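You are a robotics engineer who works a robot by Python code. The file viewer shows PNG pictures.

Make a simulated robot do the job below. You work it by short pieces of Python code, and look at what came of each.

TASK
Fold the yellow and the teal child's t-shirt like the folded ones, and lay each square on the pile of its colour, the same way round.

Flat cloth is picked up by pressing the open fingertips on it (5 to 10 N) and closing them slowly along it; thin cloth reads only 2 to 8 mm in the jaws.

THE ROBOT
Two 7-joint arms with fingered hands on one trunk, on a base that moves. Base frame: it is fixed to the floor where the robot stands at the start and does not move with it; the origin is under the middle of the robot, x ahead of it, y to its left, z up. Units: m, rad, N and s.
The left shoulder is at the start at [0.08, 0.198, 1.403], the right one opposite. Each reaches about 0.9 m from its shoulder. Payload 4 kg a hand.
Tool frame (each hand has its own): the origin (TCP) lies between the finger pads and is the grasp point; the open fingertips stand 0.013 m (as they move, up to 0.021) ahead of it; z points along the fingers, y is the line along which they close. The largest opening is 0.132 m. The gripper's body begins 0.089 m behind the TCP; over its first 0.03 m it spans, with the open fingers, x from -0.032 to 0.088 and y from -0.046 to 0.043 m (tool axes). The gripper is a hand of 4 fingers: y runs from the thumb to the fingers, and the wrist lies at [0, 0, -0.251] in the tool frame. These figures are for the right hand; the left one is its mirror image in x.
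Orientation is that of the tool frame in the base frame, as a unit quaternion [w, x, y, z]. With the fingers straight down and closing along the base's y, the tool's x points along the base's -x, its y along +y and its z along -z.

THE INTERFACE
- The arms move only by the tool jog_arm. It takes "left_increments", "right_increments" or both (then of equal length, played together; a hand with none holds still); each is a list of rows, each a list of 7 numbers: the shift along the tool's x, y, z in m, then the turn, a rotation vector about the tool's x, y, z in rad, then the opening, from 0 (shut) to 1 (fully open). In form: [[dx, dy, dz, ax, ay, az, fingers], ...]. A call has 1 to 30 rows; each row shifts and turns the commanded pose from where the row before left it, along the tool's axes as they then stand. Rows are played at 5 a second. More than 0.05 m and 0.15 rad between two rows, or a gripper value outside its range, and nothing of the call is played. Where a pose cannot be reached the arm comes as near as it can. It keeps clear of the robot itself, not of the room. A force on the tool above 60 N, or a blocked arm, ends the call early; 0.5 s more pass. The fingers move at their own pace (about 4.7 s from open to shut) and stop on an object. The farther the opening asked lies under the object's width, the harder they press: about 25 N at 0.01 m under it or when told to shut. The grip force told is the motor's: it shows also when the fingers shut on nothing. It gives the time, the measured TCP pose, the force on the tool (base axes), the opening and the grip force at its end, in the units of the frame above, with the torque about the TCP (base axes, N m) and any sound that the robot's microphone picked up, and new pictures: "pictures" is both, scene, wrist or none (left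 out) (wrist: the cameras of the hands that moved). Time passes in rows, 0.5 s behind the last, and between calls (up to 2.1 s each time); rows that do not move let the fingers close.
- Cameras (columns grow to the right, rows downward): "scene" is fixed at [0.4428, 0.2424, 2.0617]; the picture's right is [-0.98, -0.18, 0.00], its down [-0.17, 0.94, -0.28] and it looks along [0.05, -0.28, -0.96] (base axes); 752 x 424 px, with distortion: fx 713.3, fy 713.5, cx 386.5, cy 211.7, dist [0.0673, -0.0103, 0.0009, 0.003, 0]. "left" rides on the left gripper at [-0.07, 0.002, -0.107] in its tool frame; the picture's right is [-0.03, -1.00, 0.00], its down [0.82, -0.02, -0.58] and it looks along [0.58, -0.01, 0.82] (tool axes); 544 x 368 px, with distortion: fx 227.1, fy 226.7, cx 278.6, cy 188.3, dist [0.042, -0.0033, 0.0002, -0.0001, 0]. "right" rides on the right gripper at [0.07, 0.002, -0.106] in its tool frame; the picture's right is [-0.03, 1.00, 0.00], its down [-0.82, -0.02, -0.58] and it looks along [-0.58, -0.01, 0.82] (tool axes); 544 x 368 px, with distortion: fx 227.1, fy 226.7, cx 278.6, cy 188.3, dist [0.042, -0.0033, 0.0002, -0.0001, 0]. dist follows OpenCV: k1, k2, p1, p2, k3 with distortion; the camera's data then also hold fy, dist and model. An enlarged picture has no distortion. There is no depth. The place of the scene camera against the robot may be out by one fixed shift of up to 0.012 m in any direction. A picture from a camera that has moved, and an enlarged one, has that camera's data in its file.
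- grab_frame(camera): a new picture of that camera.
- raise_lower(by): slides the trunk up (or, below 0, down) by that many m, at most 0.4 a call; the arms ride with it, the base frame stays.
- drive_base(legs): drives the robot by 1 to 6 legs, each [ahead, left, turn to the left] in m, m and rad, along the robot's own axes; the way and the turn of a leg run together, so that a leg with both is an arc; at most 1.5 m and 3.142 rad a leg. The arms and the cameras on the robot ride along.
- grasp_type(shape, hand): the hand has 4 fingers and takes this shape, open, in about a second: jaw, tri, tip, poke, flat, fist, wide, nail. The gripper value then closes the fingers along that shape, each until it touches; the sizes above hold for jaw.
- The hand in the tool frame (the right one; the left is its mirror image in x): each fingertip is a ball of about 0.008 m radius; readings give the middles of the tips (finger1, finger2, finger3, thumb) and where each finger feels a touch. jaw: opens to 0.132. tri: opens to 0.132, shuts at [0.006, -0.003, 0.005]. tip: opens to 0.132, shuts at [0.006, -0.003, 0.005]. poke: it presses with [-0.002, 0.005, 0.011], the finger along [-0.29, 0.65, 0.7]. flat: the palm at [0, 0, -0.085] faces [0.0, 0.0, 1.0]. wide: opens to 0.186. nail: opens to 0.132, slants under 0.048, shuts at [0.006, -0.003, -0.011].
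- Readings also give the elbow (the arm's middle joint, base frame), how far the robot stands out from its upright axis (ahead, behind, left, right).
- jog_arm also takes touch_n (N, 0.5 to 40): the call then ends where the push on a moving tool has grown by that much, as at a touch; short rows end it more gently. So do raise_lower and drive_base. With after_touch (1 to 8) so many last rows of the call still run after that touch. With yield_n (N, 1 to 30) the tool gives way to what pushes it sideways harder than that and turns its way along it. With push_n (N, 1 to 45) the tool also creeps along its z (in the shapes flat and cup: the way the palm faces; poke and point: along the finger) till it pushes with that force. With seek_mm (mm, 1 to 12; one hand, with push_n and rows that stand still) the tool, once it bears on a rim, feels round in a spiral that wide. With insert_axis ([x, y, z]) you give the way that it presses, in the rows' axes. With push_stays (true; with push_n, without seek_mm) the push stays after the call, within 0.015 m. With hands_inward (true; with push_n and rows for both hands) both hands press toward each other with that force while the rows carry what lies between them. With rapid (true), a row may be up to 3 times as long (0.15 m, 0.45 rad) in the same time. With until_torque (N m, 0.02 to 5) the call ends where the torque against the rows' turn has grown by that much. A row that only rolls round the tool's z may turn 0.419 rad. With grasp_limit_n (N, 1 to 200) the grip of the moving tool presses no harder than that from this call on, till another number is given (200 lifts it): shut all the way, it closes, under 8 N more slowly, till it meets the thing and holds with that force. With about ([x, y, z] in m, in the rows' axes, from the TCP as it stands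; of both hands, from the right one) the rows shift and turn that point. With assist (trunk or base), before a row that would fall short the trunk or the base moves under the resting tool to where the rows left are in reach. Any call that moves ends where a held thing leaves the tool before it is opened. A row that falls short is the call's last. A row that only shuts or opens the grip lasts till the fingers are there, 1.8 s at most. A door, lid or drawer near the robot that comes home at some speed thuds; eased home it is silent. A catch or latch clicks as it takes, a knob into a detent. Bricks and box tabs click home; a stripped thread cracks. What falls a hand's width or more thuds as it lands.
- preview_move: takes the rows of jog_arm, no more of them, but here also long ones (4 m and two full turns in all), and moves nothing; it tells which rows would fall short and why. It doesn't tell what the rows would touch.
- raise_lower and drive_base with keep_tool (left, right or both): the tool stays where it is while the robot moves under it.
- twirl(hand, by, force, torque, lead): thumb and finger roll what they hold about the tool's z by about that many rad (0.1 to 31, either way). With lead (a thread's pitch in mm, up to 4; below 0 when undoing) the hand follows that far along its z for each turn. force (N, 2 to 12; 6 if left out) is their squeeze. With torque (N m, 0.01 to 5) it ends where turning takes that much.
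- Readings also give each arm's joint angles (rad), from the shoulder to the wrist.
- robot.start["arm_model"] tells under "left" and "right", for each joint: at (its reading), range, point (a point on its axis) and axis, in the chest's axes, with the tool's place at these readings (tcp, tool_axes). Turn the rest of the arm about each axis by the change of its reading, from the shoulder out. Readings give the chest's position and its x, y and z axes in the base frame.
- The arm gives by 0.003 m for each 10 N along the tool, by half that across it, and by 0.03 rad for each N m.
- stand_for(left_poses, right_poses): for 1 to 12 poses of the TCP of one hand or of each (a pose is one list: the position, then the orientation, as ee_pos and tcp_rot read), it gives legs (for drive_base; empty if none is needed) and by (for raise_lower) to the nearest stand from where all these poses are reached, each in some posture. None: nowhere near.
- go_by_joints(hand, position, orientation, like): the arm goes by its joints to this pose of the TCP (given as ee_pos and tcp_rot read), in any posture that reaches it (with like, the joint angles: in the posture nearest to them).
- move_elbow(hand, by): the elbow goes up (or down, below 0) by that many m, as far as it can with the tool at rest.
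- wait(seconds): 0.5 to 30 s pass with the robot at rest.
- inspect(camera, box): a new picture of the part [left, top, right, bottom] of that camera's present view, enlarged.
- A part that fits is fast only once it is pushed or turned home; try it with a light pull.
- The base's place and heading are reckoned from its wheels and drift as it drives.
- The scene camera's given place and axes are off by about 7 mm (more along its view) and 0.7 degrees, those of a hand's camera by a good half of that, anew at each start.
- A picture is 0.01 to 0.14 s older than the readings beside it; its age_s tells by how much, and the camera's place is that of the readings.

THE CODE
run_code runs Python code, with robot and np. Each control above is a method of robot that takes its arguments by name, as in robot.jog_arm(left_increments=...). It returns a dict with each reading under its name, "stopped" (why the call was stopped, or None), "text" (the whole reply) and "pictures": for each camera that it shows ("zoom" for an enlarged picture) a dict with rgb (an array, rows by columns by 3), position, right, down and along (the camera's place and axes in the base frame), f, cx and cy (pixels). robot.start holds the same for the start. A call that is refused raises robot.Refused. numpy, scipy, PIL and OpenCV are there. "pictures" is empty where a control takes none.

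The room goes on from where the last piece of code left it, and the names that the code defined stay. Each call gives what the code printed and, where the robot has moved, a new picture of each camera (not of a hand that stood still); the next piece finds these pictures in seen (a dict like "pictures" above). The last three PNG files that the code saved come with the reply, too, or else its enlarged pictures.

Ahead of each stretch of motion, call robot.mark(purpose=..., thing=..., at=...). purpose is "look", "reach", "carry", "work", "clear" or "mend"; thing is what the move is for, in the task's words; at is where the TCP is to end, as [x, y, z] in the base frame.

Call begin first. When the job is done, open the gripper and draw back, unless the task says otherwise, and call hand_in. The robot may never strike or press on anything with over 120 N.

Request:
begin()

```text
The code runs in /workdir/runs/start0.
time_s: 0.0
left_ee_pos: [0.335, 0.1957, 1.0261]
left_tcp_rot: [-0.001, 0.001, 1.0, 0.0]
left_force: [0.0, 0.0, 0.0]
left_torque: [0.0, 0.0, 0.0]
left_gripper_width: 0.1318
left_finger_force: 0.1
left_shape: jaw
left_fingertips: [[-0.0184, 0.0739, 0.0052], [0.0177, 0.0738, 0.0048], [0.0176, -0.0736, 0.0044], [-0.0182, -0.0736, 0.0053]]
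left_joint angles: [-0.009, -1.058, 1.524, 1.525, 1.096, -2.639, 2.674]
left_elbow: [0.041, 0.198, 1.187]
right_ee_pos: [0.3059, -0.0859, 1.0581]
right_tcp_rot: [0.0, 0.0, 1.0, 0.0]
right_force: [0.0, 0.0, 0.0]
right_torque: [0.0, 0.0, 0.0]
right_gripper_width: 0.1318
right_finger_force: 0.2
right_shape: jaw
right_fingertips: [[0.018, 0.0738, 0.0052], [-0.018, 0.074, 0.0059], [-0.0178, -0.0744, 0.0056], [0.0181, -0.0739, 0.0048]]
right_joint angles: [-0.461, -1.096, 1.613, 1.543, 1.847, 2.859, 0.737]
right_elbow: [0.049, -0.213, 1.198]
trunk travel left (down, up): [-0.812, 0.028]
robot x, y, heading: [-0.0016, 0.0004, 0.0]
stands out: [0.43, 0.28, 0.28, 0.34]
chest position: [0.0008, 0.0001, 1.4029]
chest axes: [[1.0, 0.0, -0.0005], [0.0, 1.0, -0.0001], [0.0005, 0.0001, 1.0]]
at 0 s; pictures: scene, right, left
```

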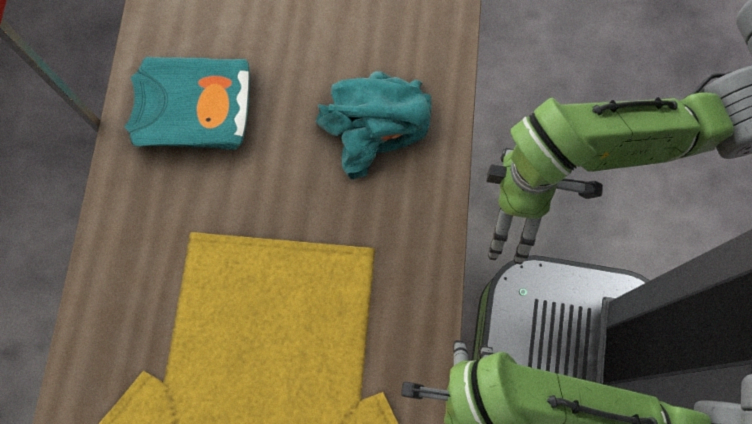

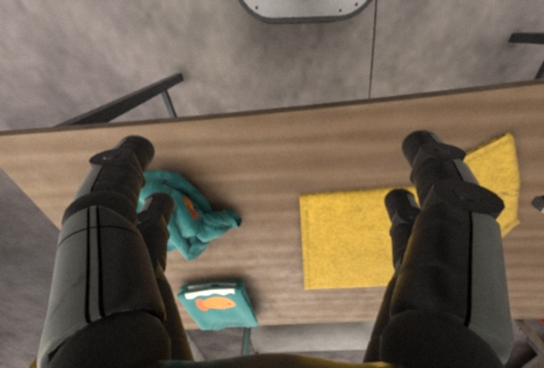

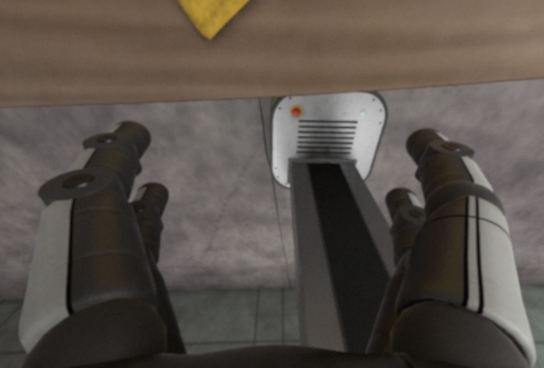

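```python
import numpy as np
from PIL import Image
print(robot.start.keys())
for k,v in robot.start['pictures'].items():
    print(k, {kk:(vv if kk!='rgb' else vv.shape) for kk,vv in v.items()})
print(robot.start['arm_model'])
print(robot.start['text'])
r=robot.inspect(camera='scene',box=[100,30,290,170])
r=robot.inspect(camera='scene',box=[290,50,460,200])
r=robot.inspect(camera='scene',box=[60,200,440,424])
```

```text
dict_keys(['stopped', 'text', 'time_s', 'left_ee_pos', 'left_tcp_rot', 'left_force', 'left_torque', 'left_gripper_width', 'left_finger_force', 'left_shape', 'left_fingertips', 'left_joint angles', 'left_elbow', 'right_ee_pos', 'right_tcp_rot', 'right_force', 'right_torque', 'right_gripper_width', 'right_finger_force', 'right_shape', 'right_fingertips', 'right_joint angles', 'right_elbow', 'trunk travel left (down, up)', 'robot x, y, heading', 'stands out', 'chest position', 'chest axes', 'pictures', 'arm_model'])
scene {'position': array([0.4428, 0.2424, 2.0617]), 'right': array([-0.9837, -0.1796,  0.    ]), 'down': array([-0.1723,  0.9434, -0.2832]), 'along': array([ 0.0509, -0.2786, -0.959 ]), 'f': 713.3, 'cx': 386.5, 'cy': 211.7, 'fy': 713.5, 'dist': array([ 0.0673, -0.0103,  0.0009,  0.003 ,  0.    ]), 'model': 'radial', 'age_s': 0.044, 'rgb': (424, 752, 3)}
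right {'position': array([ 0.2361, -0.0837,  1.1637]), 'right': array([ 2.500e-02,  9.997e-01, -8.000e-04]), 'down': array([ 0.8159, -0.0199,  0.5779]), 'along': array([ 0.5777, -0.0151, -0.8162]), 'f': 227.1, 'cx': 278.6, 'cy': 188.3, 'fy': 226.7, 'dist': array([ 0.042 , -0.0033,  0.0002, -0.0001,  0.    ]), 'model': 'radial', 'age_s': 0.023, 'rgb': (368, 544, 3)}
left {'position': array([0.4043, 0.1972, 1.1333]), 'right': array([ 2.380e-02, -9.997e-01, -4.000e-04]), 'down': array([-0.8156, -0.0196,  0.5782]), 'along': array([-0.5781, -0.0135, -0.8158]), 'f': 227.1, 'cx': 278.6, 'cy': 188.3, 'fy': 226.7, 'dist': array([ 0.042 , -0.0033,  0.0002, -0.0001,  0.    ]), 'model': 'radial', 'age_s': 0.028, 'rgb': (368, 544, 3)}
{'left': {'at': [-0.0082, -1.05802, 1.5228, 1.52472, 1.09607, -2.63946, 2.67437], 'range': [[-1.8675, 1.8675], [-1.15192, 2.16421], [-0.45379, 1.65806], [0.03491, 2.56563], [-2.86234, 2.86234], [-2.86234, 2.86234], [-3.00197, 3.00197]], 'point': [[0.0792, 0.1974, 0.1002], [0.0792, 0.1974, 0.0002], [-0.067, 0.1986, -0.0823], [0.0405, 0.1978, -0.2162], [0.1444, 0.1969, -0.2093], [0.3339, 0.1953, -0.1249], [0.3339, 0.1954, -0.1949]], 'axis': [[-0.0005, -0.0001, 1.0], [-0.0083, -1.0, -0.0001], [-0.0083, -1.0, -0.0001], [-0.0083, -1.0, -0.0001], [-0.9133, 0.0076, -0.4071], [-0.7737, -0.3894, 0.4998], [-0.0001, -0.0009, 1.0]], 'slides': [False, False, False, False, False, False, False], 'tcp': [0.3339, 0.1955, -0.3762], 'tool_axes': [[-1.0, 0.0013, 0.0], [0.0014, 1.0, 0.0009], [0.0001, 0.0009, -1.0]]}, 'right': {'at': [-0.46007, -1.09519, 1.61303, 1.54287, 1.84673, 2.85955, 0.73601], 'range': [[-1.8675, 1.8675], [-1.15192, 2.16421], [-0.45379, 1.65806], [0.03491, 2.56563], [-2.86234, 2.86234], [-2.86234, 2.86234], [-3.00197, 3.00197]], 'point': [[0.0792, -0.1977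, 0.1002], [0.0792, -0.1976, 0.0002], [-0.0545, -0.2639, -0.0768], [0.0481, -0.2131, -0.2048], [0.1405, -0.1673, -0.1906], [0.3045, -0.0861, -0.0929], [0.3046, -0.0861, -0.1629]], 'axis': [[0.0005, 0.0001, -1.0], [0.444, -0.896, 0.0002], [0.444, -0.896, 0.0002], [0.444, -0.896, 0.0002], [0.7904, 0.3917, 0.4709], [0.6422, 0.5815, -0.4995], [0.0012, -0.0001, -1.0]], 'slides': [False, False, False, False, False, False, False], 'tcp': [0.3048, -0.0861, -0.3443], 'tool_axes': [[-1.0, -0.0003, -0.0012], [-0.0003, 1.0, -0.0001], [0.0012, -0.0001, -1.0]]}}
time_s: 0.0
left_ee_pos: [0.335, 0.1957, 1.0261]
left_tcp_rot: [-0.001, 0.001, 1.0, 0.0]
left_force: [0.0, 0.0, 0.0]
left_torque: [0.0, 0.0, 0.0]
left_gripper_width: 0.1318
left_finger_force: 0.1
left_shape: jaw
left_fingertips: [[-0.0184, 0.0739, 0.0052], [0.0177, 0.0738, 0.0048], [0.0176, -0.0736, 0.0044], [-0.0182, -0.0736, 0.0053]]
left_joint angles: [-0.009, -1.058, 1.524, 1.525, 1.096, -2.639, 2.674]
left_elbow: [0.041, 0.198, 1.187]
right_ee_pos: [0.3059, -0.0859, 1.0581]
right_tcp_rot: [0.0, 0.0, 1.0, 0.0]
right_force: [0.0, 0.0, 0.0]
right_torque: [0.0, 0.0, 0.0]
right_gripper_width: 0.1318
right_finger_force: 0.2
right_shape: jaw
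right_fingertips: [[0.018, 0.0738, 0.0052], [-0.018, 0.074, 0.0059], [-0.0178, -0.0744, 0.0056], [0.0181, -0.0739, 0.0048]]
right_joint angles: [-0.461, -1.096, 1.613, 1.543, 1.847, 2.859, 0.737]
right_elbow: [0.049, -0.213, 1.198]
trunk travel left (down, up): [-0.812, 0.028]
robot x, y, heading: [-0.0016, 0.0004, 0.0]
stands out: [0.43, 0.28, 0.28, 0.34]
chest position: [0.0008, 0.0001, 1.4029]
chest axes: [[1.0, 0.0, -0.0005], [0.0, 1.0, -0.0001], [0.0005, 0.0001, 1.0]]
at 0 s; pictures: 002_zoom.png, 003_zoom.png, 004_zoom.png
```

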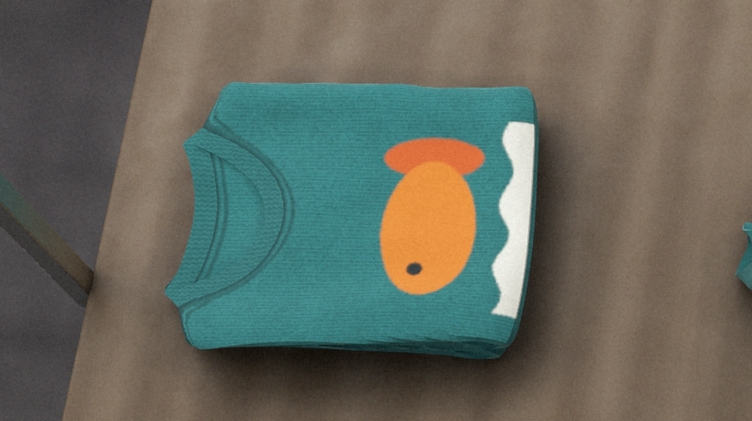

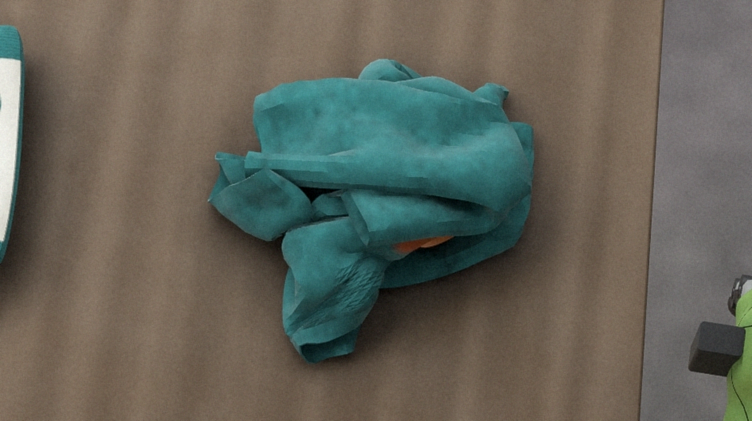

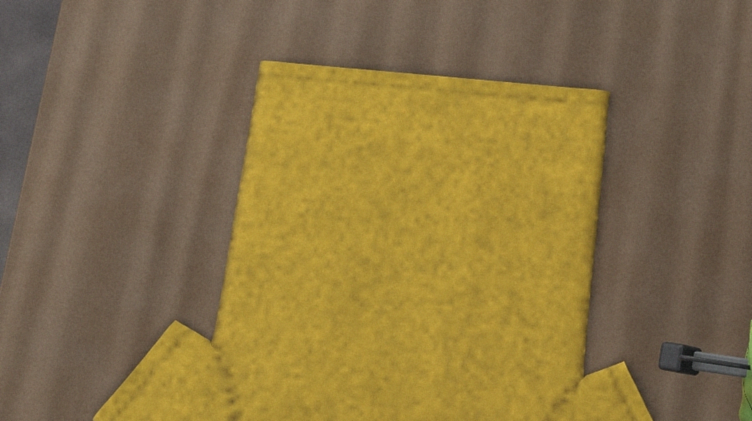

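```python
r=robot.inspect(camera='right',box=[272,100,544,300])
r=robot.inspect(camera='right',box=[110,150,310,350])
r=robot.inspect(camera='right',box=[440,140,544,368])
```

```text
at 0 s; pictures: 005_zoom.png, 006_zoom.png, 007_zoom.png
```

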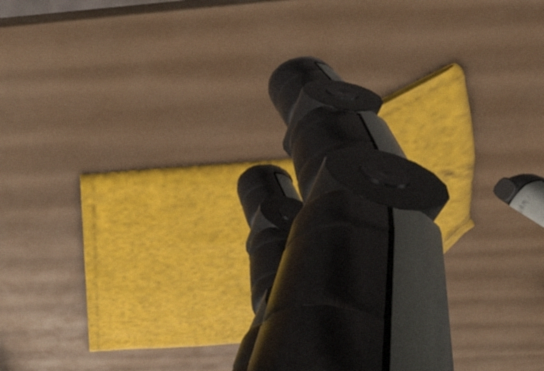

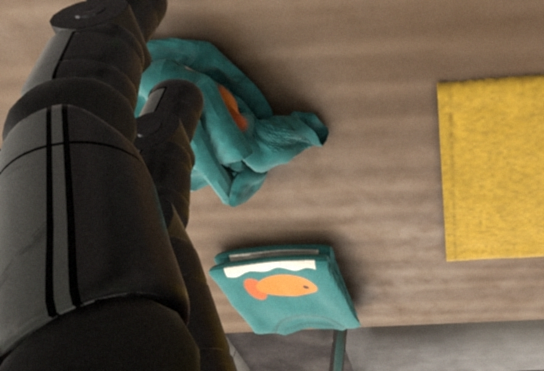

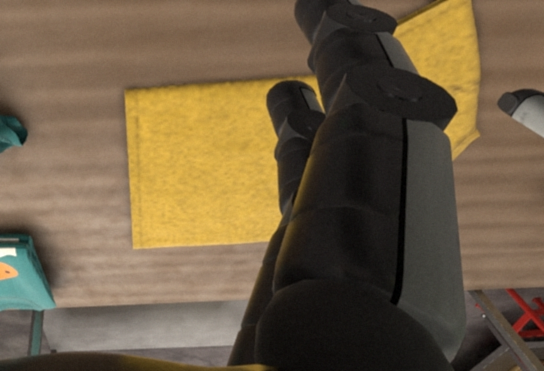

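```python
import cv2
from scipy.spatial.transform import Rotation as Rot
def Kof(p):
    return np.array([[p['f'],0,p['cx']],[0,p.get('fy',p['f']),p['cy']],[0,0,1.]])
def Dof(p):
    d=p.get('dist',None)
    return np.zeros(5) if d is None else np.array(d,float)
def Rof(p): return np.stack([p['right'],p['down'],p['along']],1)
def ray(p,uv):
    uv=np.array(uv,float).reshape(-1,1,2)
    n=cv2.undistortPoints(uv,Kof(p),Dof(p)).reshape(-1,2)
    d=np.c_[n,np.ones(len(n))]@Rof(p).T
    return d/np.linalg.norm(d,axis=1,keepdims=True)
def onz(p,uv,z):
    d=ray(p,uv); t=(z-p['position'][2])/d[:,2]
    return np.array(p['position'])+d*t[:,None]
def proj(p,X):
    X=np.array(X,float).reshape(-1,3)
    c=(X-p['position'])@np.linalg.inv(Rof(p)).T
    uv,_=cv2.projectPoints(c,np.zeros(3),np.zeros(3),Kof(p),Dof(p))
    return uv.reshape(-1,2)
def tri(obs):
    A=np.zeros((3,3));b=np.zeros(3)
    for p,uv in obs:
        d=ray(p,uv)[0];M=np.eye(3)-np.outer(d,d);A+=M;b+=M@p['position']
    X=np.linalg.solve(A,b)
    return X,[np.linalg.norm((np.eye(3)-np.outer(ray(p,uv)[0],ray(p,uv)[0]))@(X-p['position'])) for p,uv in obs]
S0=robot.start['pictures']['scene'];R0=robot.start['pictures']['right'];L0=robot.start['pictures']['left']
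np.set_printoptions(precision=4,suppress=True,linewidth=150)
print(tri([(S0,(373.5,247.5)),(R0,(300,196))]))
print(tri([(S0,(191,232.5)),(R0,(303.5,289))]))
print(tri([(S0,(382,392.5)),(L0,(209,40))]))
print(tri([(S0,(208.5,119.5)),(R0,(230,303))]))
big=cv2.resize(R0['rgb'],None,fx=2.5,fy=2.5,interpolation=cv2.INTER_CUBIC)
Image.fromarray(big).save('a.png')
big=cv2.resize(S0['rgb'],None,fx=2,fy=2,interpolation=cv2.INTER_CUBIC)
Image.fromarray(big).save('b.png')
```

```text
(array([ 0.5195, -0.0507,  0.7952]), [np.float64(0.0038351221522915676), np.float64(0.003835122152291549)])
(array([ 0.857 , -0.0254,  0.7915]), [np.float64(0.0023490880003309267), np.float64(0.0023490880003309788)])
(array([0.4299, 0.2013, 1.1398]), [np.float64(0.02590177299864881), np.float64(0.025901772998648834)])
(array([ 0.87  , -0.2359,  0.8225]), [np.float64(0.000734310197751605), np.float64(0.0007343101977514155)])
at 0 s; pictures: a.png, b.png
```

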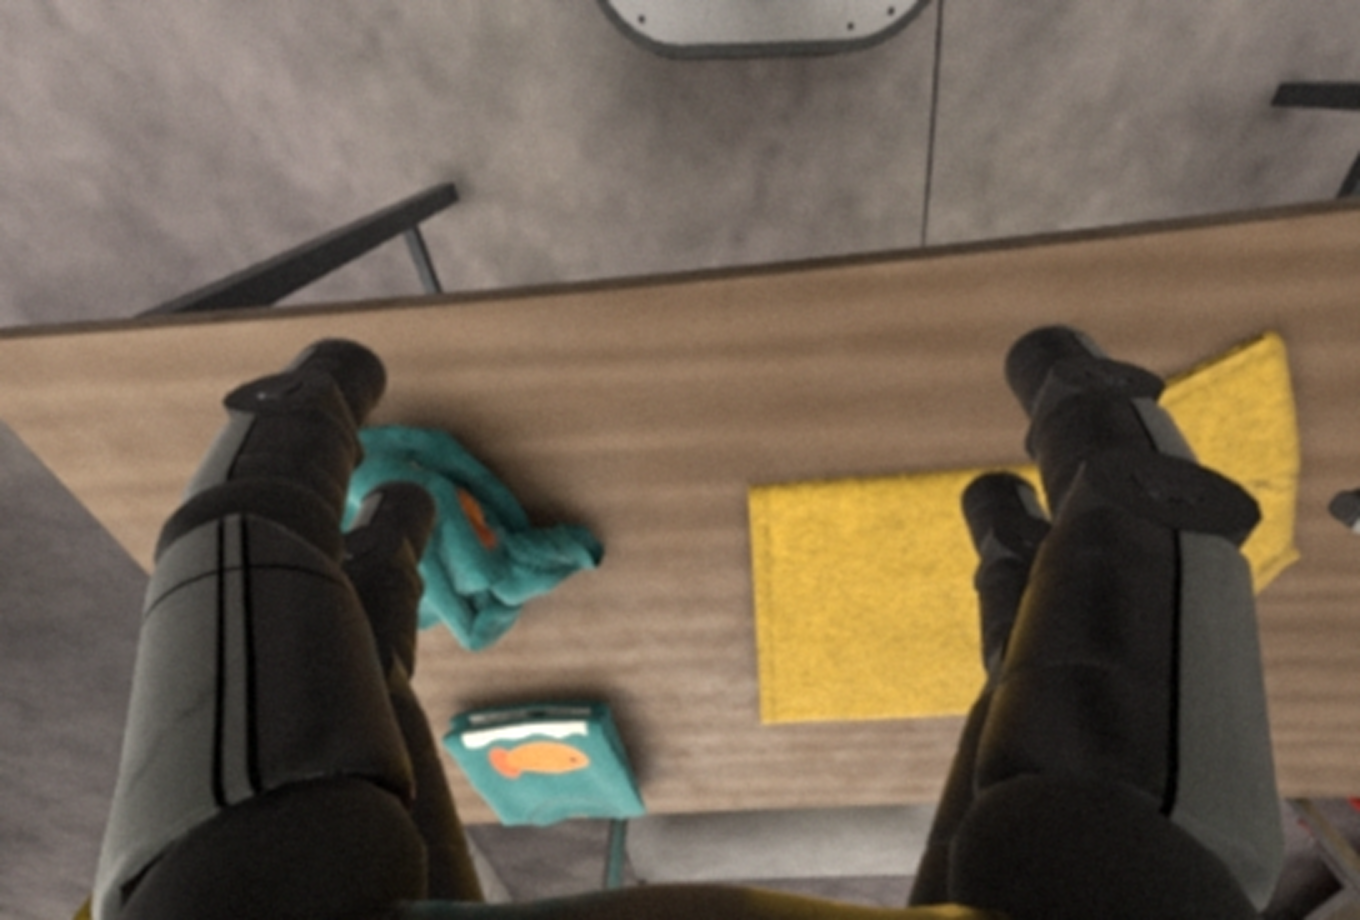

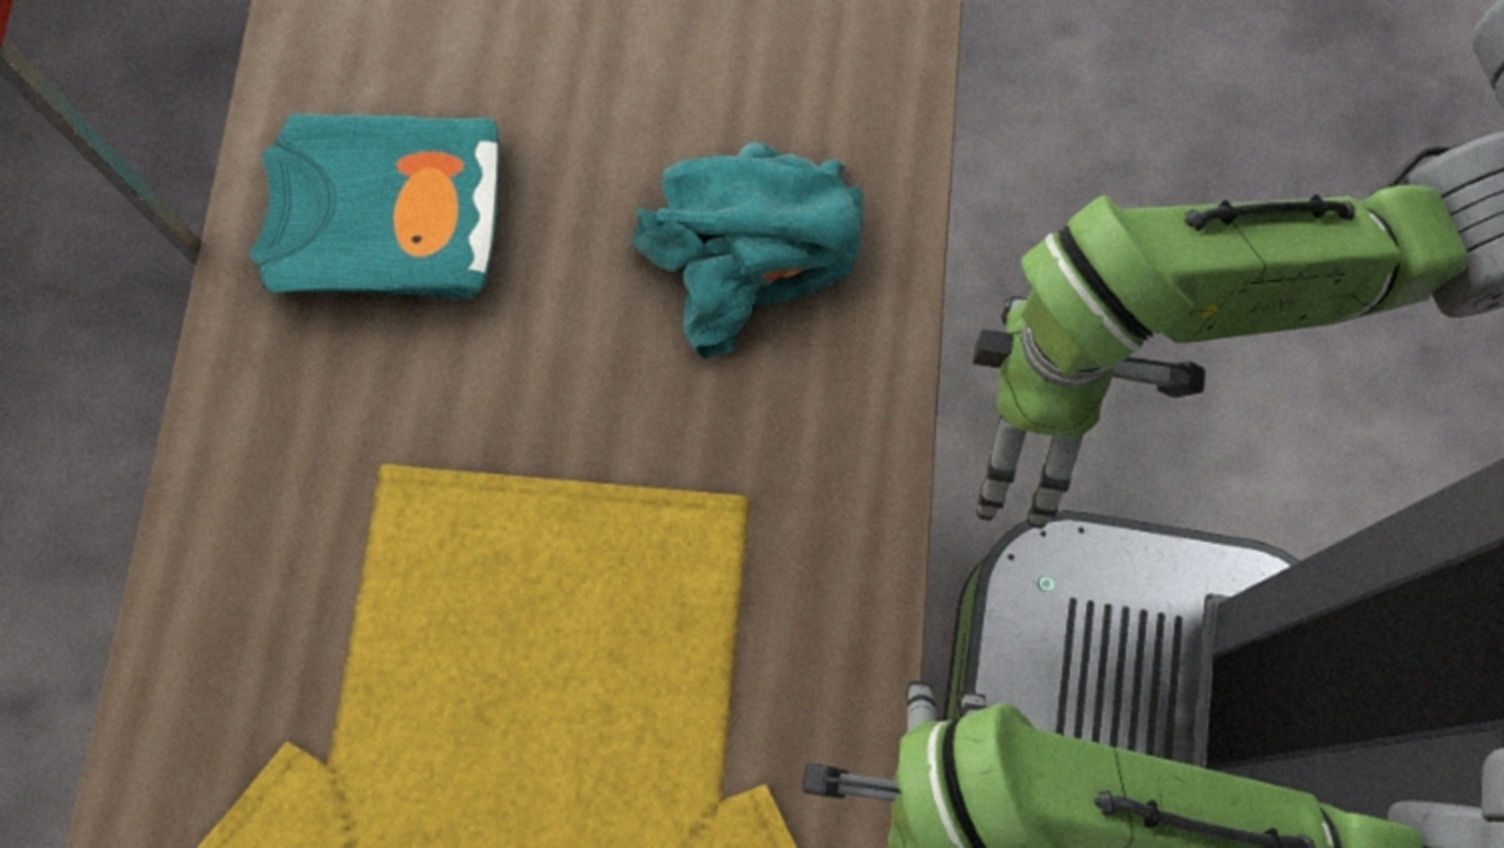

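```python
ZT=0.792
def ortho(p,z=None,x0=0.25,x1=1.15,y0=-0.8,y1=0.8,res=0.0015,grid=0.1,name=None):
    z=ZT if z is None else z
    xs=np.arange(x1,x0,-res);ys=np.arange(y1,y0,-res)
    X,Y=np.meshgrid(xs,ys,indexing='ij')
    P=np.stack([X.ravel(),Y.ravel(),np.full(X.size,z)],1)
    c=(P-p['position'])@np.linalg.inv(Rof(p)).T
    a=c[:,0]/c[:,2];b=c[:,1]/c[:,2];r2=a*a+b*b
    k1,k2,p1,p2,k3=Dof(p)
    rad=1+k1*r2+k2*r2**2+k3*r2**3
    u=(a*rad+2*p1*a*b+p2*(r2+2*a*a))*p['f']+p['cx'];v=(b*rad+p1*(r2+2*b*b)+2*p2*a*b)*p.get('fy',p['f'])+p['cy']
    bad=(c[:,2]<=0.01)|(r2>4)
    u[bad]=-9;v[bad]=-9
    im=cv2.remap(np.ascontiguousarray(p['rgb']),u.reshape(X.shape).astype('f4'),v.reshape(X.shape).astype('f4'),cv2.INTER_CUBIC)
    raw=im.copy()
    if grid:
        ov=im.copy()
        for x in np.arange(np.ceil(x0/grid)*grid,x1+1e-9,grid):
            r=int(round((x1-x)/res));cv2.line(ov,(0,r),(im.shape[1],r),(255,255,255),1)
        for y in np.arange(np.ceil(y0/grid)*grid,y1+1e-9,grid):
            cc=int(round((y1-y)/res));cv2.line(ov,(cc,0),(cc,im.shape[0]),(255,255,255),1)
        im=cv2.addWeighted(im,0.7,ov,0.3,0)
        for x in np.arange(np.ceil(x0/grid)*grid,x1+1e-9,grid):
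            r=int(round((x1-x)/res));cv2.putText(im,'%.2f'%x,(2,r-2),0,0.4,(255,255,255),1)
        for y in np.arange(np.ceil(y0/grid)*grid,y1+1e-9,grid):
            cc=int(round((y1-y)/res));cv2.putText(im,'%.2f'%y,(cc+2,12),0,0.4,(255,255,255),1)
    if name: Image.fromarray(im).save(name)
    return raw
ortho(S0,name='a.png',y0=-0.7,y1=0.5,res=0.0012)
ortho(R0,name='b.png',y0=-0.9,y1=0.9)
ortho(L0,name='c.png',y0=-0.9,y1=0.9)
```

```text
at 0 s; pictures: a.png, b.png, c.png
```

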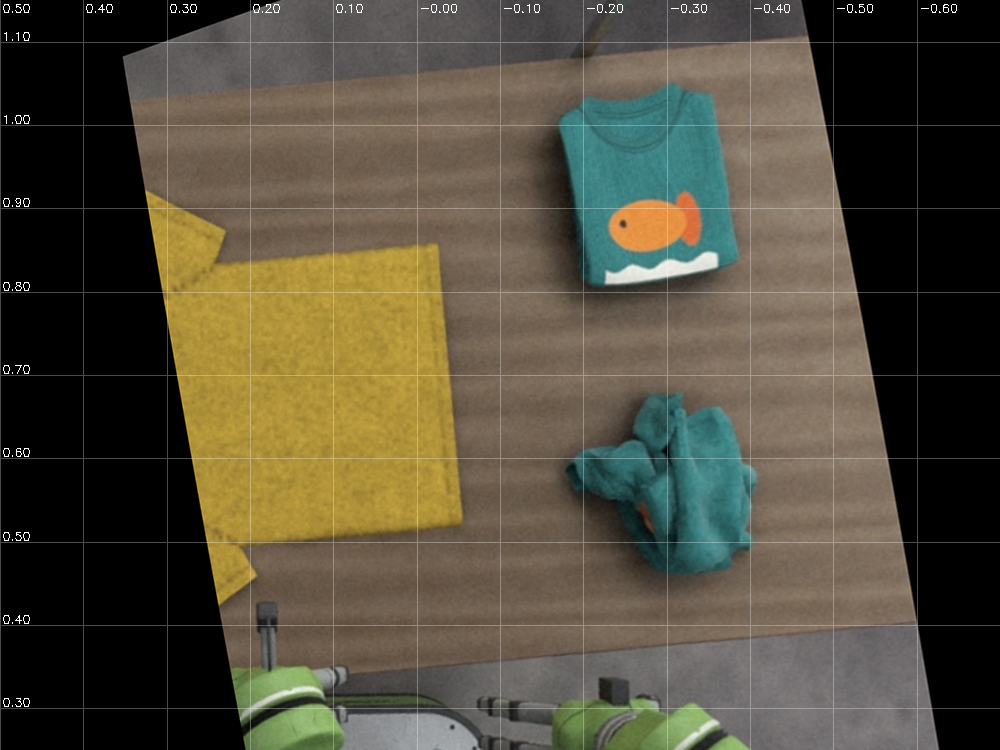

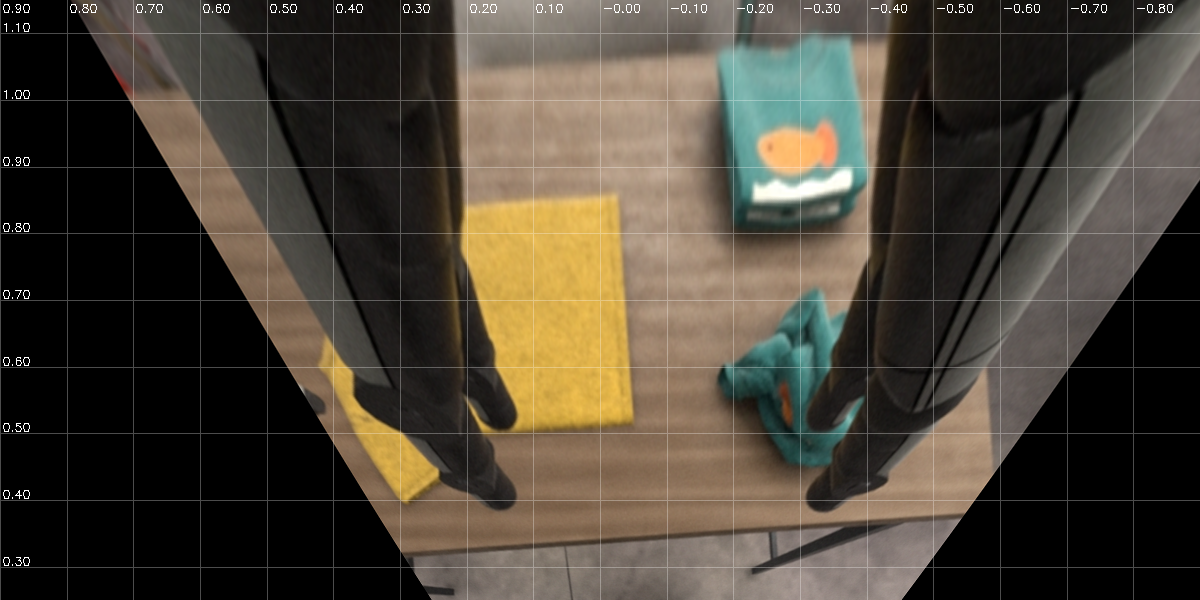

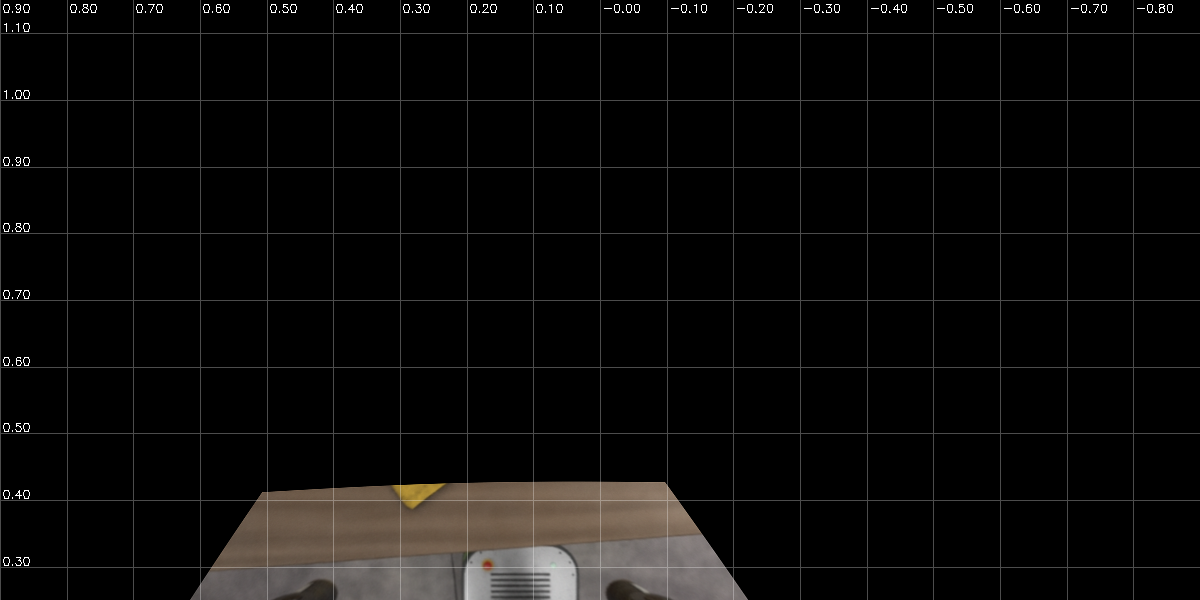

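```python
from scipy.optimize import least_squares
AM=robot.start['arm_model']
def q2R(q): return Rot.from_quat([q[1],q[2],q[3],q[0]]).as_matrix()
def R2q(R):
    x,y,z,w=Rot.from_matrix(R).as_quat(); return [w,x,y,z]
def fk(h,q,full=False):
    m=AM[h];R=np.eye(3);t=np.zeros(3);pts=[]
    for i in range(7):
        a=np.array(m['axis'][i]);a=a/np.linalg.norm(a);p=np.array(m['point'][i])
        pts.append(R@p+t)
        Ri=Rot.from_rotvec(a*(q[i]-m['at'][i])).as_matrix()
        t=t+R@(p-Ri@p);R=R@Ri
    T=R@np.array(m['tcp'])+t;RR=R@np.array(m['tool_axes']).T
    return (T,RR,pts) if full else (T,RR)
def tool(yaw,tilt=0.,tdir=0.):
    # yaw (deg): direction of the tool's y in the base; tilt (deg): fingers lean to point toward direction tdir
    a=np.radians(yaw);y=np.array([np.cos(a),np.sin(a),0]);z=np.array([0,0,-1.]);R=np.stack([np.cross(y,z),y,z],1)
    d=np.array([np.cos(np.radians(tdir)),np.sin(np.radians(tdir)),0])
    return Rot.from_rotvec(np.cross(z,d)*np.radians(tilt)).as_matrix()@R
print(tool(90))
print(onz(R0,[(180,76),(512,38),(270,22),(340,22)],0.0))
print('column',onz(S0,[(604,300),(604,380)],0.25),onz(L0,[(290,160),(356,160)],0.25))
print(tri([(S0,(523,292)),(L0,(363,114))]), tri([(S0,(604,298)),(L0,(356,160))]))
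for P in ([0.93,0.3,0.8],[0.85,0.0,0.8],[1.0,-0.28,0.83],[0.92,-0.28,0.83]):
    try:
        r=robot.stand_for(right_poses=[P+R2q(tool(90))]);print(P,{k:v for k,v in r.items() if k!='pictures'})
    except Exception as e: print(e)
```

```text
[[-1.  0.  0.]
 [ 0.  1.  0.]
 [ 0.  0. -1.]]
[[ 0.4159 -0.542   0.    ]
 [ 0.3218  0.877   0.    ]
 [ 0.2269 -0.1195  0.    ]
 [ 0.2353  0.1653  0.    ]]
column [[-0.0443 -0.1536  0.25  ]
 [-0.0615  0.043   0.25  ]] [[-0.0684  0.1363  0.25  ]
 [-0.0621 -0.151   0.25  ]]
(array([ 0.1599, -0.1186,  0.3051]), [np.float64(0.009345004480307645), np.float64(0.009345004480307634)]) (array([-0.0386, -0.1438,  0.2861]), [np.float64(0.008235927781954033), np.float64(0.008235927781953999)])
[0.93, 0.3, 0.8] {'stopped': None, 'text': 'legs: [[0.3, 0.225, 0.0], [0.0, 0.0, 0.524]]\nby: -0.3', 'legs': [[0.3, 0.225, 0.0], [0.0, 0.0, 0.524]], 'by': -0.3}
[0.85, 0.0, 0.8] {'stopped': None, 'text': 'legs: [[0.3, 0.075, 0.0]]\nby: -0.2', 'legs': [[0.3, 0.075, 0.0]], 'by': -0.2}
[1.0, -0.28, 0.83] {'stopped': None, 'text': 'legs: [[0.375, -0.075, 0.0]]\nby: -0.3', 'legs': [[0.375, -0.075, 0.0]], 'by': -0.3}
[0.92, -0.28, 0.83] {'stopped': None, 'text': 'legs: [[0.375, -0.075, 0.0]]\nby: -0.1', 'legs': [[0.375, -0.075, 0.0]], 'by': -0.1}
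at 0 s; pictures: scene
```

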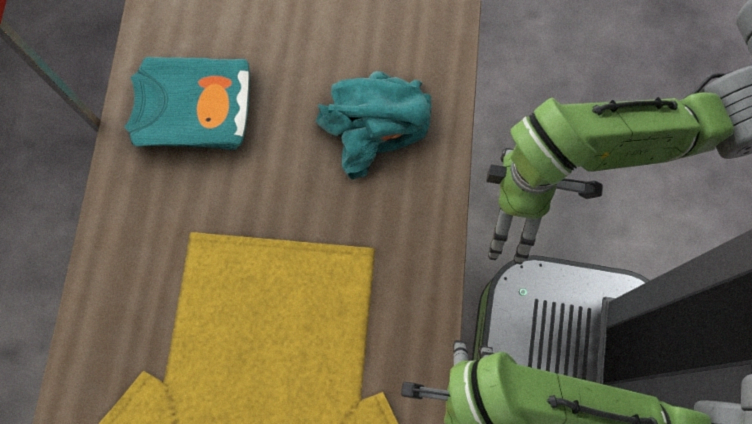

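```python
def ik(h,T,R,q0,w=0.002):
    lo=np.array([r[0] for r in AM[h]['range']])+0.02;hi=np.array([r[1] for r in AM[h]['range']])-0.02
    q0=np.clip(q0,lo+1e-4,hi-1e-4)
    def f(q):
        t,r=fk(h,q)
        return np.r_[t-T,0.25*Rot.from_matrix(r@R.T).as_rotvec(),w*(q-q0)]
    s=least_squares(f,q0,bounds=(lo,hi),max_nfev=40)
    return s.x,np.linalg.norm(s.fun[:6])
for zc in (1.40,1.3,1.25,1.2,1.12):
  for zt in (0.80,0.95):
    ok=[];q=np.array(AM['right']['at']);q[0]=0
    for d in np.arange(0.14,0.68,0.02):
        q,e=ik('right',np.array([0.08+d,-0.198,zt-zc]),tool(90),q)
        if e<0.002: ok.append(round(d,2))
    print(zc,zt,(min(ok),max(ok)) if ok else None)
print(onz(S0,[(752,212),(752,300)],1.1),onz(S0,[(752,212),(752,300)],1.2),onz(S0,[(752,212),(752,300)],1.3))
print(proj(S0,[R0['position'],L0['position']]))
```

```text
1.4 0.8 (np.float64(0.14), np.float64(0.54))
1.4 0.95 (np.float64(0.14), np.float64(0.6))
1.3 0.8 (np.float64(0.14), np.float64(0.58))
1.3 0.95 (np.float64(0.24), np.float64(0.64))
1.25 0.8 (np.float64(0.14), np.float64(0.6))
1.25 0.95 (np.float64(0.42), np.float64(0.64))
1.2 0.8 (np.float64(0.14), np.float64(0.62))
1.2 0.95 (np.float64(0.46), np.float64(0.64))
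1.12 0.8 (np.float64(0.38), np.float64(0.64))
1.12 0.95 (np.float64(0.54), np.float64(0.64))
[[-0.0013 -0.1272  1.1   ]
 [-0.0056 -0.004   1.1   ]] [[ 0.0449 -0.0888  1.2   ]
 [ 0.041   0.0217  1.2   ]] [[ 0.091  -0.0503  1.3   ]
 [ 0.0876  0.0473  1.3   ]]
[[586.4504 198.2317]
 [423.2525 392.3745]]
at 0 s; pictures: none, as the robot has not moved
```

```python
from scipy.spatial.transform import Slerp
from scipy.interpolate import PchipInterpolator, CubicSpline
ST=dict(robot.start)
def upd(r):
    global ST
    for k,v in r.items():
        if k not in('pictures','text'): ST[k]=v
    return r
def pose(h): return np.array(ST[h+'_ee_pos'],float),q2R(ST[h+'_tcp_rot'])
def yawof(h):
    R=pose(h)[1];return np.degrees(np.arctan2(R[1,1],R[0,1]))
def show(r=None):
    if r is not None and r.get('stopped'): print('STOPPED:',r['stopped'])
    print('t',ST['time_s'],'base',ST['robot x, y, heading'],'chest z',ST['chest position'][2])
    for h in('left','right'):
        R=pose(h)[1]
        print(' ',h,np.array(ST[h+'_ee_pos']),'yaw %.1f'%yawof(h),'z',R[:,2].round(2),'w',ST[h+'_gripper_width'],'gf',ST[h+'_finger_force'],'F',ST[h+'_force'],'q',np.round(ST[h+'_joint angles'],2))
    if r is not None:
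        for k,v in r.items():
            if k not in robot.start and k not in('pictures','text'): print('  ',k,':',v)
GR={'left':1.0,'right':1.0}
def incs(h,poses):
    p,R=pose(h);rows=[]
    for (p1,R1,g) in poses:
        rows.append([*(R.T@(np.array(p1)-p)),*Rot.from_matrix(R.T@R1).as_rotvec(),float(np.clip(g,0,1))]);p,R=np.array(p1),R1
    return [[float(x) for x in r] for r in rows]
def play(left=None,right=None,preview=False,**kw):
    a={}
    if left is not None:a['left_increments']=incs('left',left)
    if right is not None:a['right_increments']=incs('right',right)
    if preview:
        r=robot.preview_move(**a);print(r['text']);return r
    r=upd(robot.jog_arm(**a,**kw))
    if left is not None:GR['left']=left[-1][2]
    if right is not None:GR['right']=right[-1][2]
    return r
def ease(n,a=0.5):
    t=np.arange(1,n+1)/n
    return (1-a)*t+a*(0.5-0.5*np.cos(np.pi*t))
def curve(pts,s):
    pts=np.array(pts,float)
    if len(pts)==2: return pts[0]+np.outer(s,pts[1]-pts[0])
    d=np.r_[0,np.cumsum(np.linalg.norm(np.diff(pts,axis=0),axis=1)+1e-6)]
    c=PchipInterpolator(d,pts);u=np.linspace(0,d[-1],400);P=c(u)
    L=np.r_[0,np.cumsum(np.linalg.norm(np.diff(P,axis=0),axis=1))]+np.arange(400)*1e-9
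    return c(np.interp(s*L[-1],L,u))
def path(h,pts,yaw1=None,n=10,g=None,yaw0=None,a=0.4,R1=None):
    p,R=pose(h);s=ease(n,a);P=curve([p]+[np.array(x,float) for x in pts],s)
    g=GR[h] if g is None else g
    if R1 is not None:
        Rs=Slerp([0,1],Rot.from_matrix([R,R1]))(np.clip(s,0,1)).as_matrix()
    else:
        y0=yawof(h) if yaw0 is None else yaw0
        if yaw1 is None: yaw1=y0
        Rs=[tool(y0+(yaw1-y0)*x) for x in s]
    return [(P[i],Rs[i],g) for i in range(n)]
robot.mark(purpose='reach',thing='yellow t-shirt',at=[0.43,0.30,1.03])
r=upd(robot.drive_base(legs=[[0.115,0.165,0.087]]));show(r)
print({k:v for k,v in r['pictures']['scene'].items() if k!='rgb'})
```

```text
t 2.2 base [0.1053, 0.1668, 0.08] chest z 1.4029
  left [0.425  0.3936 1.0252] yaw 94.7 z [-0. -0. -1.] w 0.1318 gf 0.0 F [-0.1, 1.0, 1.2] q [-0.01 -1.06  1.52  1.52  1.1  -2.64  2.67]
  right [0.4193 0.1103 1.058 ] yaw 94.8 z [-0. -0. -1.] w 0.1318 gf 0.1 F [0.3, -0.8, 1.6] q [-0.46 -1.1   1.61  1.54  1.85  2.86  0.74]
{'position': array([0.4428, 0.2424, 2.0617]), 'right': array([-0.9837, -0.1796,  0.    ]), 'down': array([-0.1723,  0.9434, -0.2832]), 'along': array([ 0.0509, -0.2786, -0.959 ]), 'f': 713.3, 'cx': 386.5, 'cy': 211.7, 'fy': 713.5, 'dist': array([ 0.0673, -0.0103,  0.0009,  0.003 ,  0.    ]), 'model': 'radial', 'age_s': 0.036}
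at 2 s; pictures: scene, right, left
```

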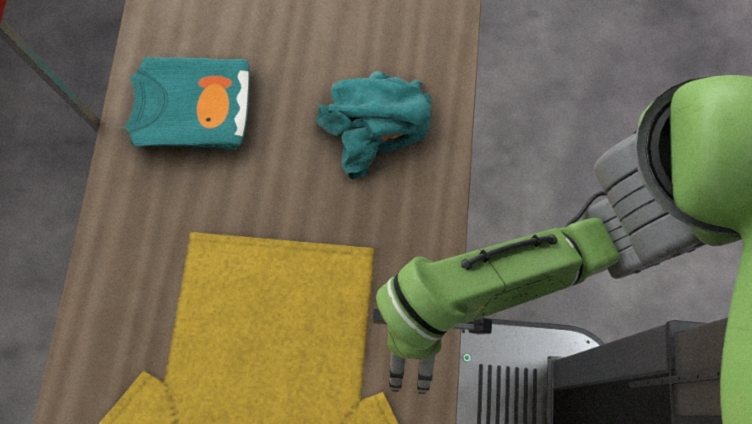

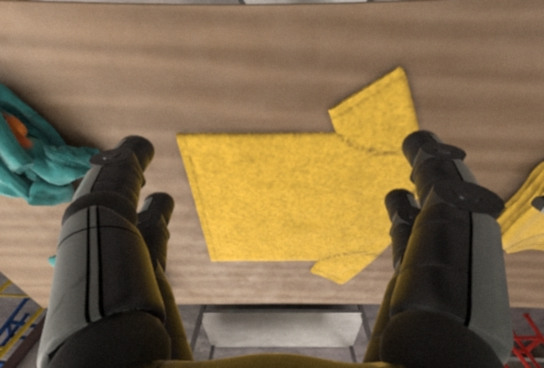

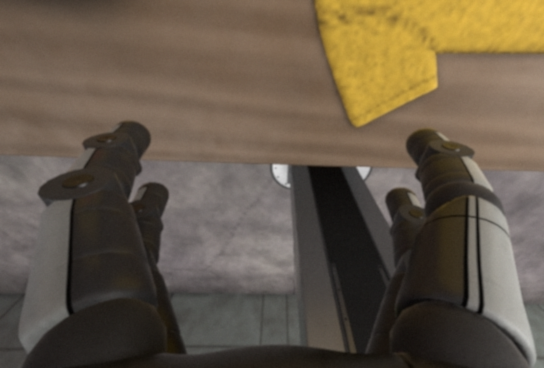

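```python
R1p=seen['right'];L1p=seen['left']
ortho(R1p,name='a.png',y0=-0.4,y1=1.0,res=0.0012)
ortho(L1p,name='b.png',y0=0.0,y1=0.8,x1=0.7,res=0.001)
print(tri([(R1p,(401,67)),(L1p,(358,127))]),tri([(R1p,(328.5,110.5)),(L1p,(438,87))]),tri([(S0,(382,392.5)),(R1p,(328.5,110.5))]))
print(tri([(S0,(373.5,247.5)),(R1p,(177,134))]),tri([(S0,(191,232.5)),(R1p,(211,261))]))
r=robot.inspect(camera='right',box=[400,120,544,290])
```

```text
(array([0.3872, 0.274 , 0.8114]), [np.float64(0.0005679542735151312), np.float64(0.0005679542735150369)]) (array([0.4489, 0.188 , 0.8103]), [np.float64(4.260240907100092e-05), np.float64(4.2602409070896876e-05)]) (array([0.4589, 0.1942, 0.7786]), [np.float64(0.0015193510479414834), np.float64(0.0015193510479414645)])
(array([ 0.5208, -0.0644,  0.7683]), [np.float64(0.004189197173865814), np.float64(0.004189197173865786)]) (array([ 0.8567, -0.0321,  0.787 ]), [np.float64(0.008056509674594573), np.float64(0.008056509674594538)])
at 2 s; pictures: a.png, b.png
```

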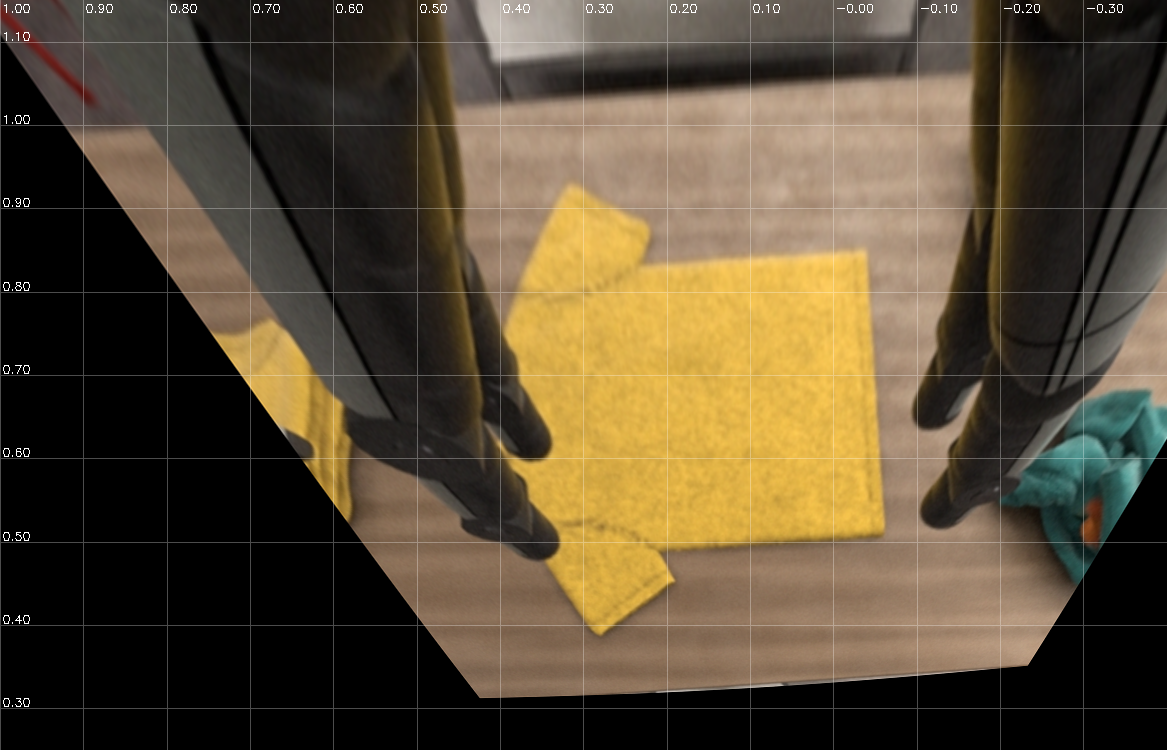

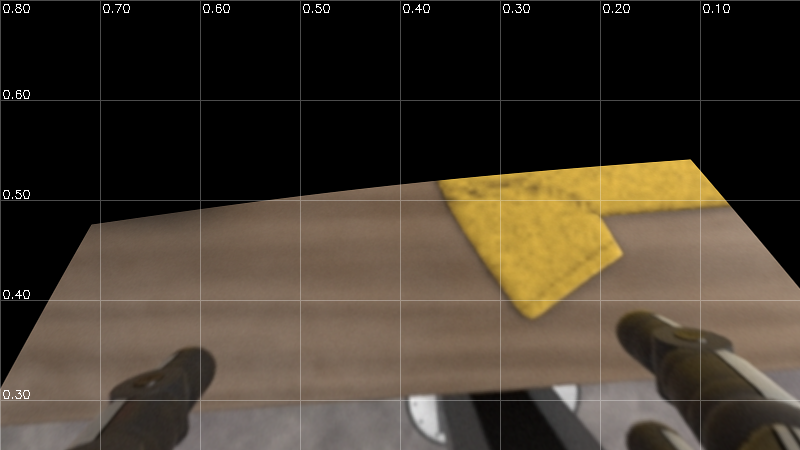

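```python
robot.mark(purpose='reach',thing='yellow t-shirt: near sleeve and near hem corner',at=[0.48,0.34,1.02])
l=path('left',[[0.48,0.34,1.02]],yaw1=5,n=15,a=0.3)
rr=path('right',[[0.50,-0.02,1.0]],yaw1=184,n=15,a=0.3)
play(l,rr,preview=True)
r=play(l,rr);show(r)
L2=robot.grab_frame(camera='left')['pictures']['left'];R2=robot.grab_frame(camera='right')['pictures']['right']
ortho(L2,z=0.80,name='a.png',y0=0.1,y1=1.0,res=0.001)
ortho(R2,z=0.80,name='b.png',y0=-0.2,y1=0.9,res=0.001)
```

```text
every row is in reach
left fingertips at the last pose, as now bent (base frame): [[0.554, 0.327, 1.016], [0.551, 0.363, 1.016], [0.403, 0.35, 1.016], [0.406, 0.314, 1.016]]
right fingertips at the last pose, as now bent (base frame): [[0.426, -0.045, 0.995], [0.423, -0.009, 0.995], [0.571, 0.001, 0.996], [0.574, -0.035, 0.995]]
t 6.3 base [0.1052, 0.1666, 0.08] chest z 1.4059
  left [0.4782 0.3379 1.0207] yaw 4.9 z [ 0.  0. -1.] w 0.1318 gf 0.0 F [0.9, 0.6, 0.2] q [-0.2  -0.74  1.4   1.36  1.17 -2.72  1.36]
  right [ 0.4991 -0.0219  1.0001] yaw -176.1 z [ 0. -0. -1.] w 0.1318 gf 0.1 F [-0.2, 0.4, 0.6] q [ 0.08 -0.98  1.64  1.19  2.27  2.35 -0.94]
   left joints allow a turn about the tool's z of : [4.363, -1.745]
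   right joints allow a turn about the tool's z of : [4.363, -1.92]
at 6 s; pictures: scene, right, left, a.png, b.png
```

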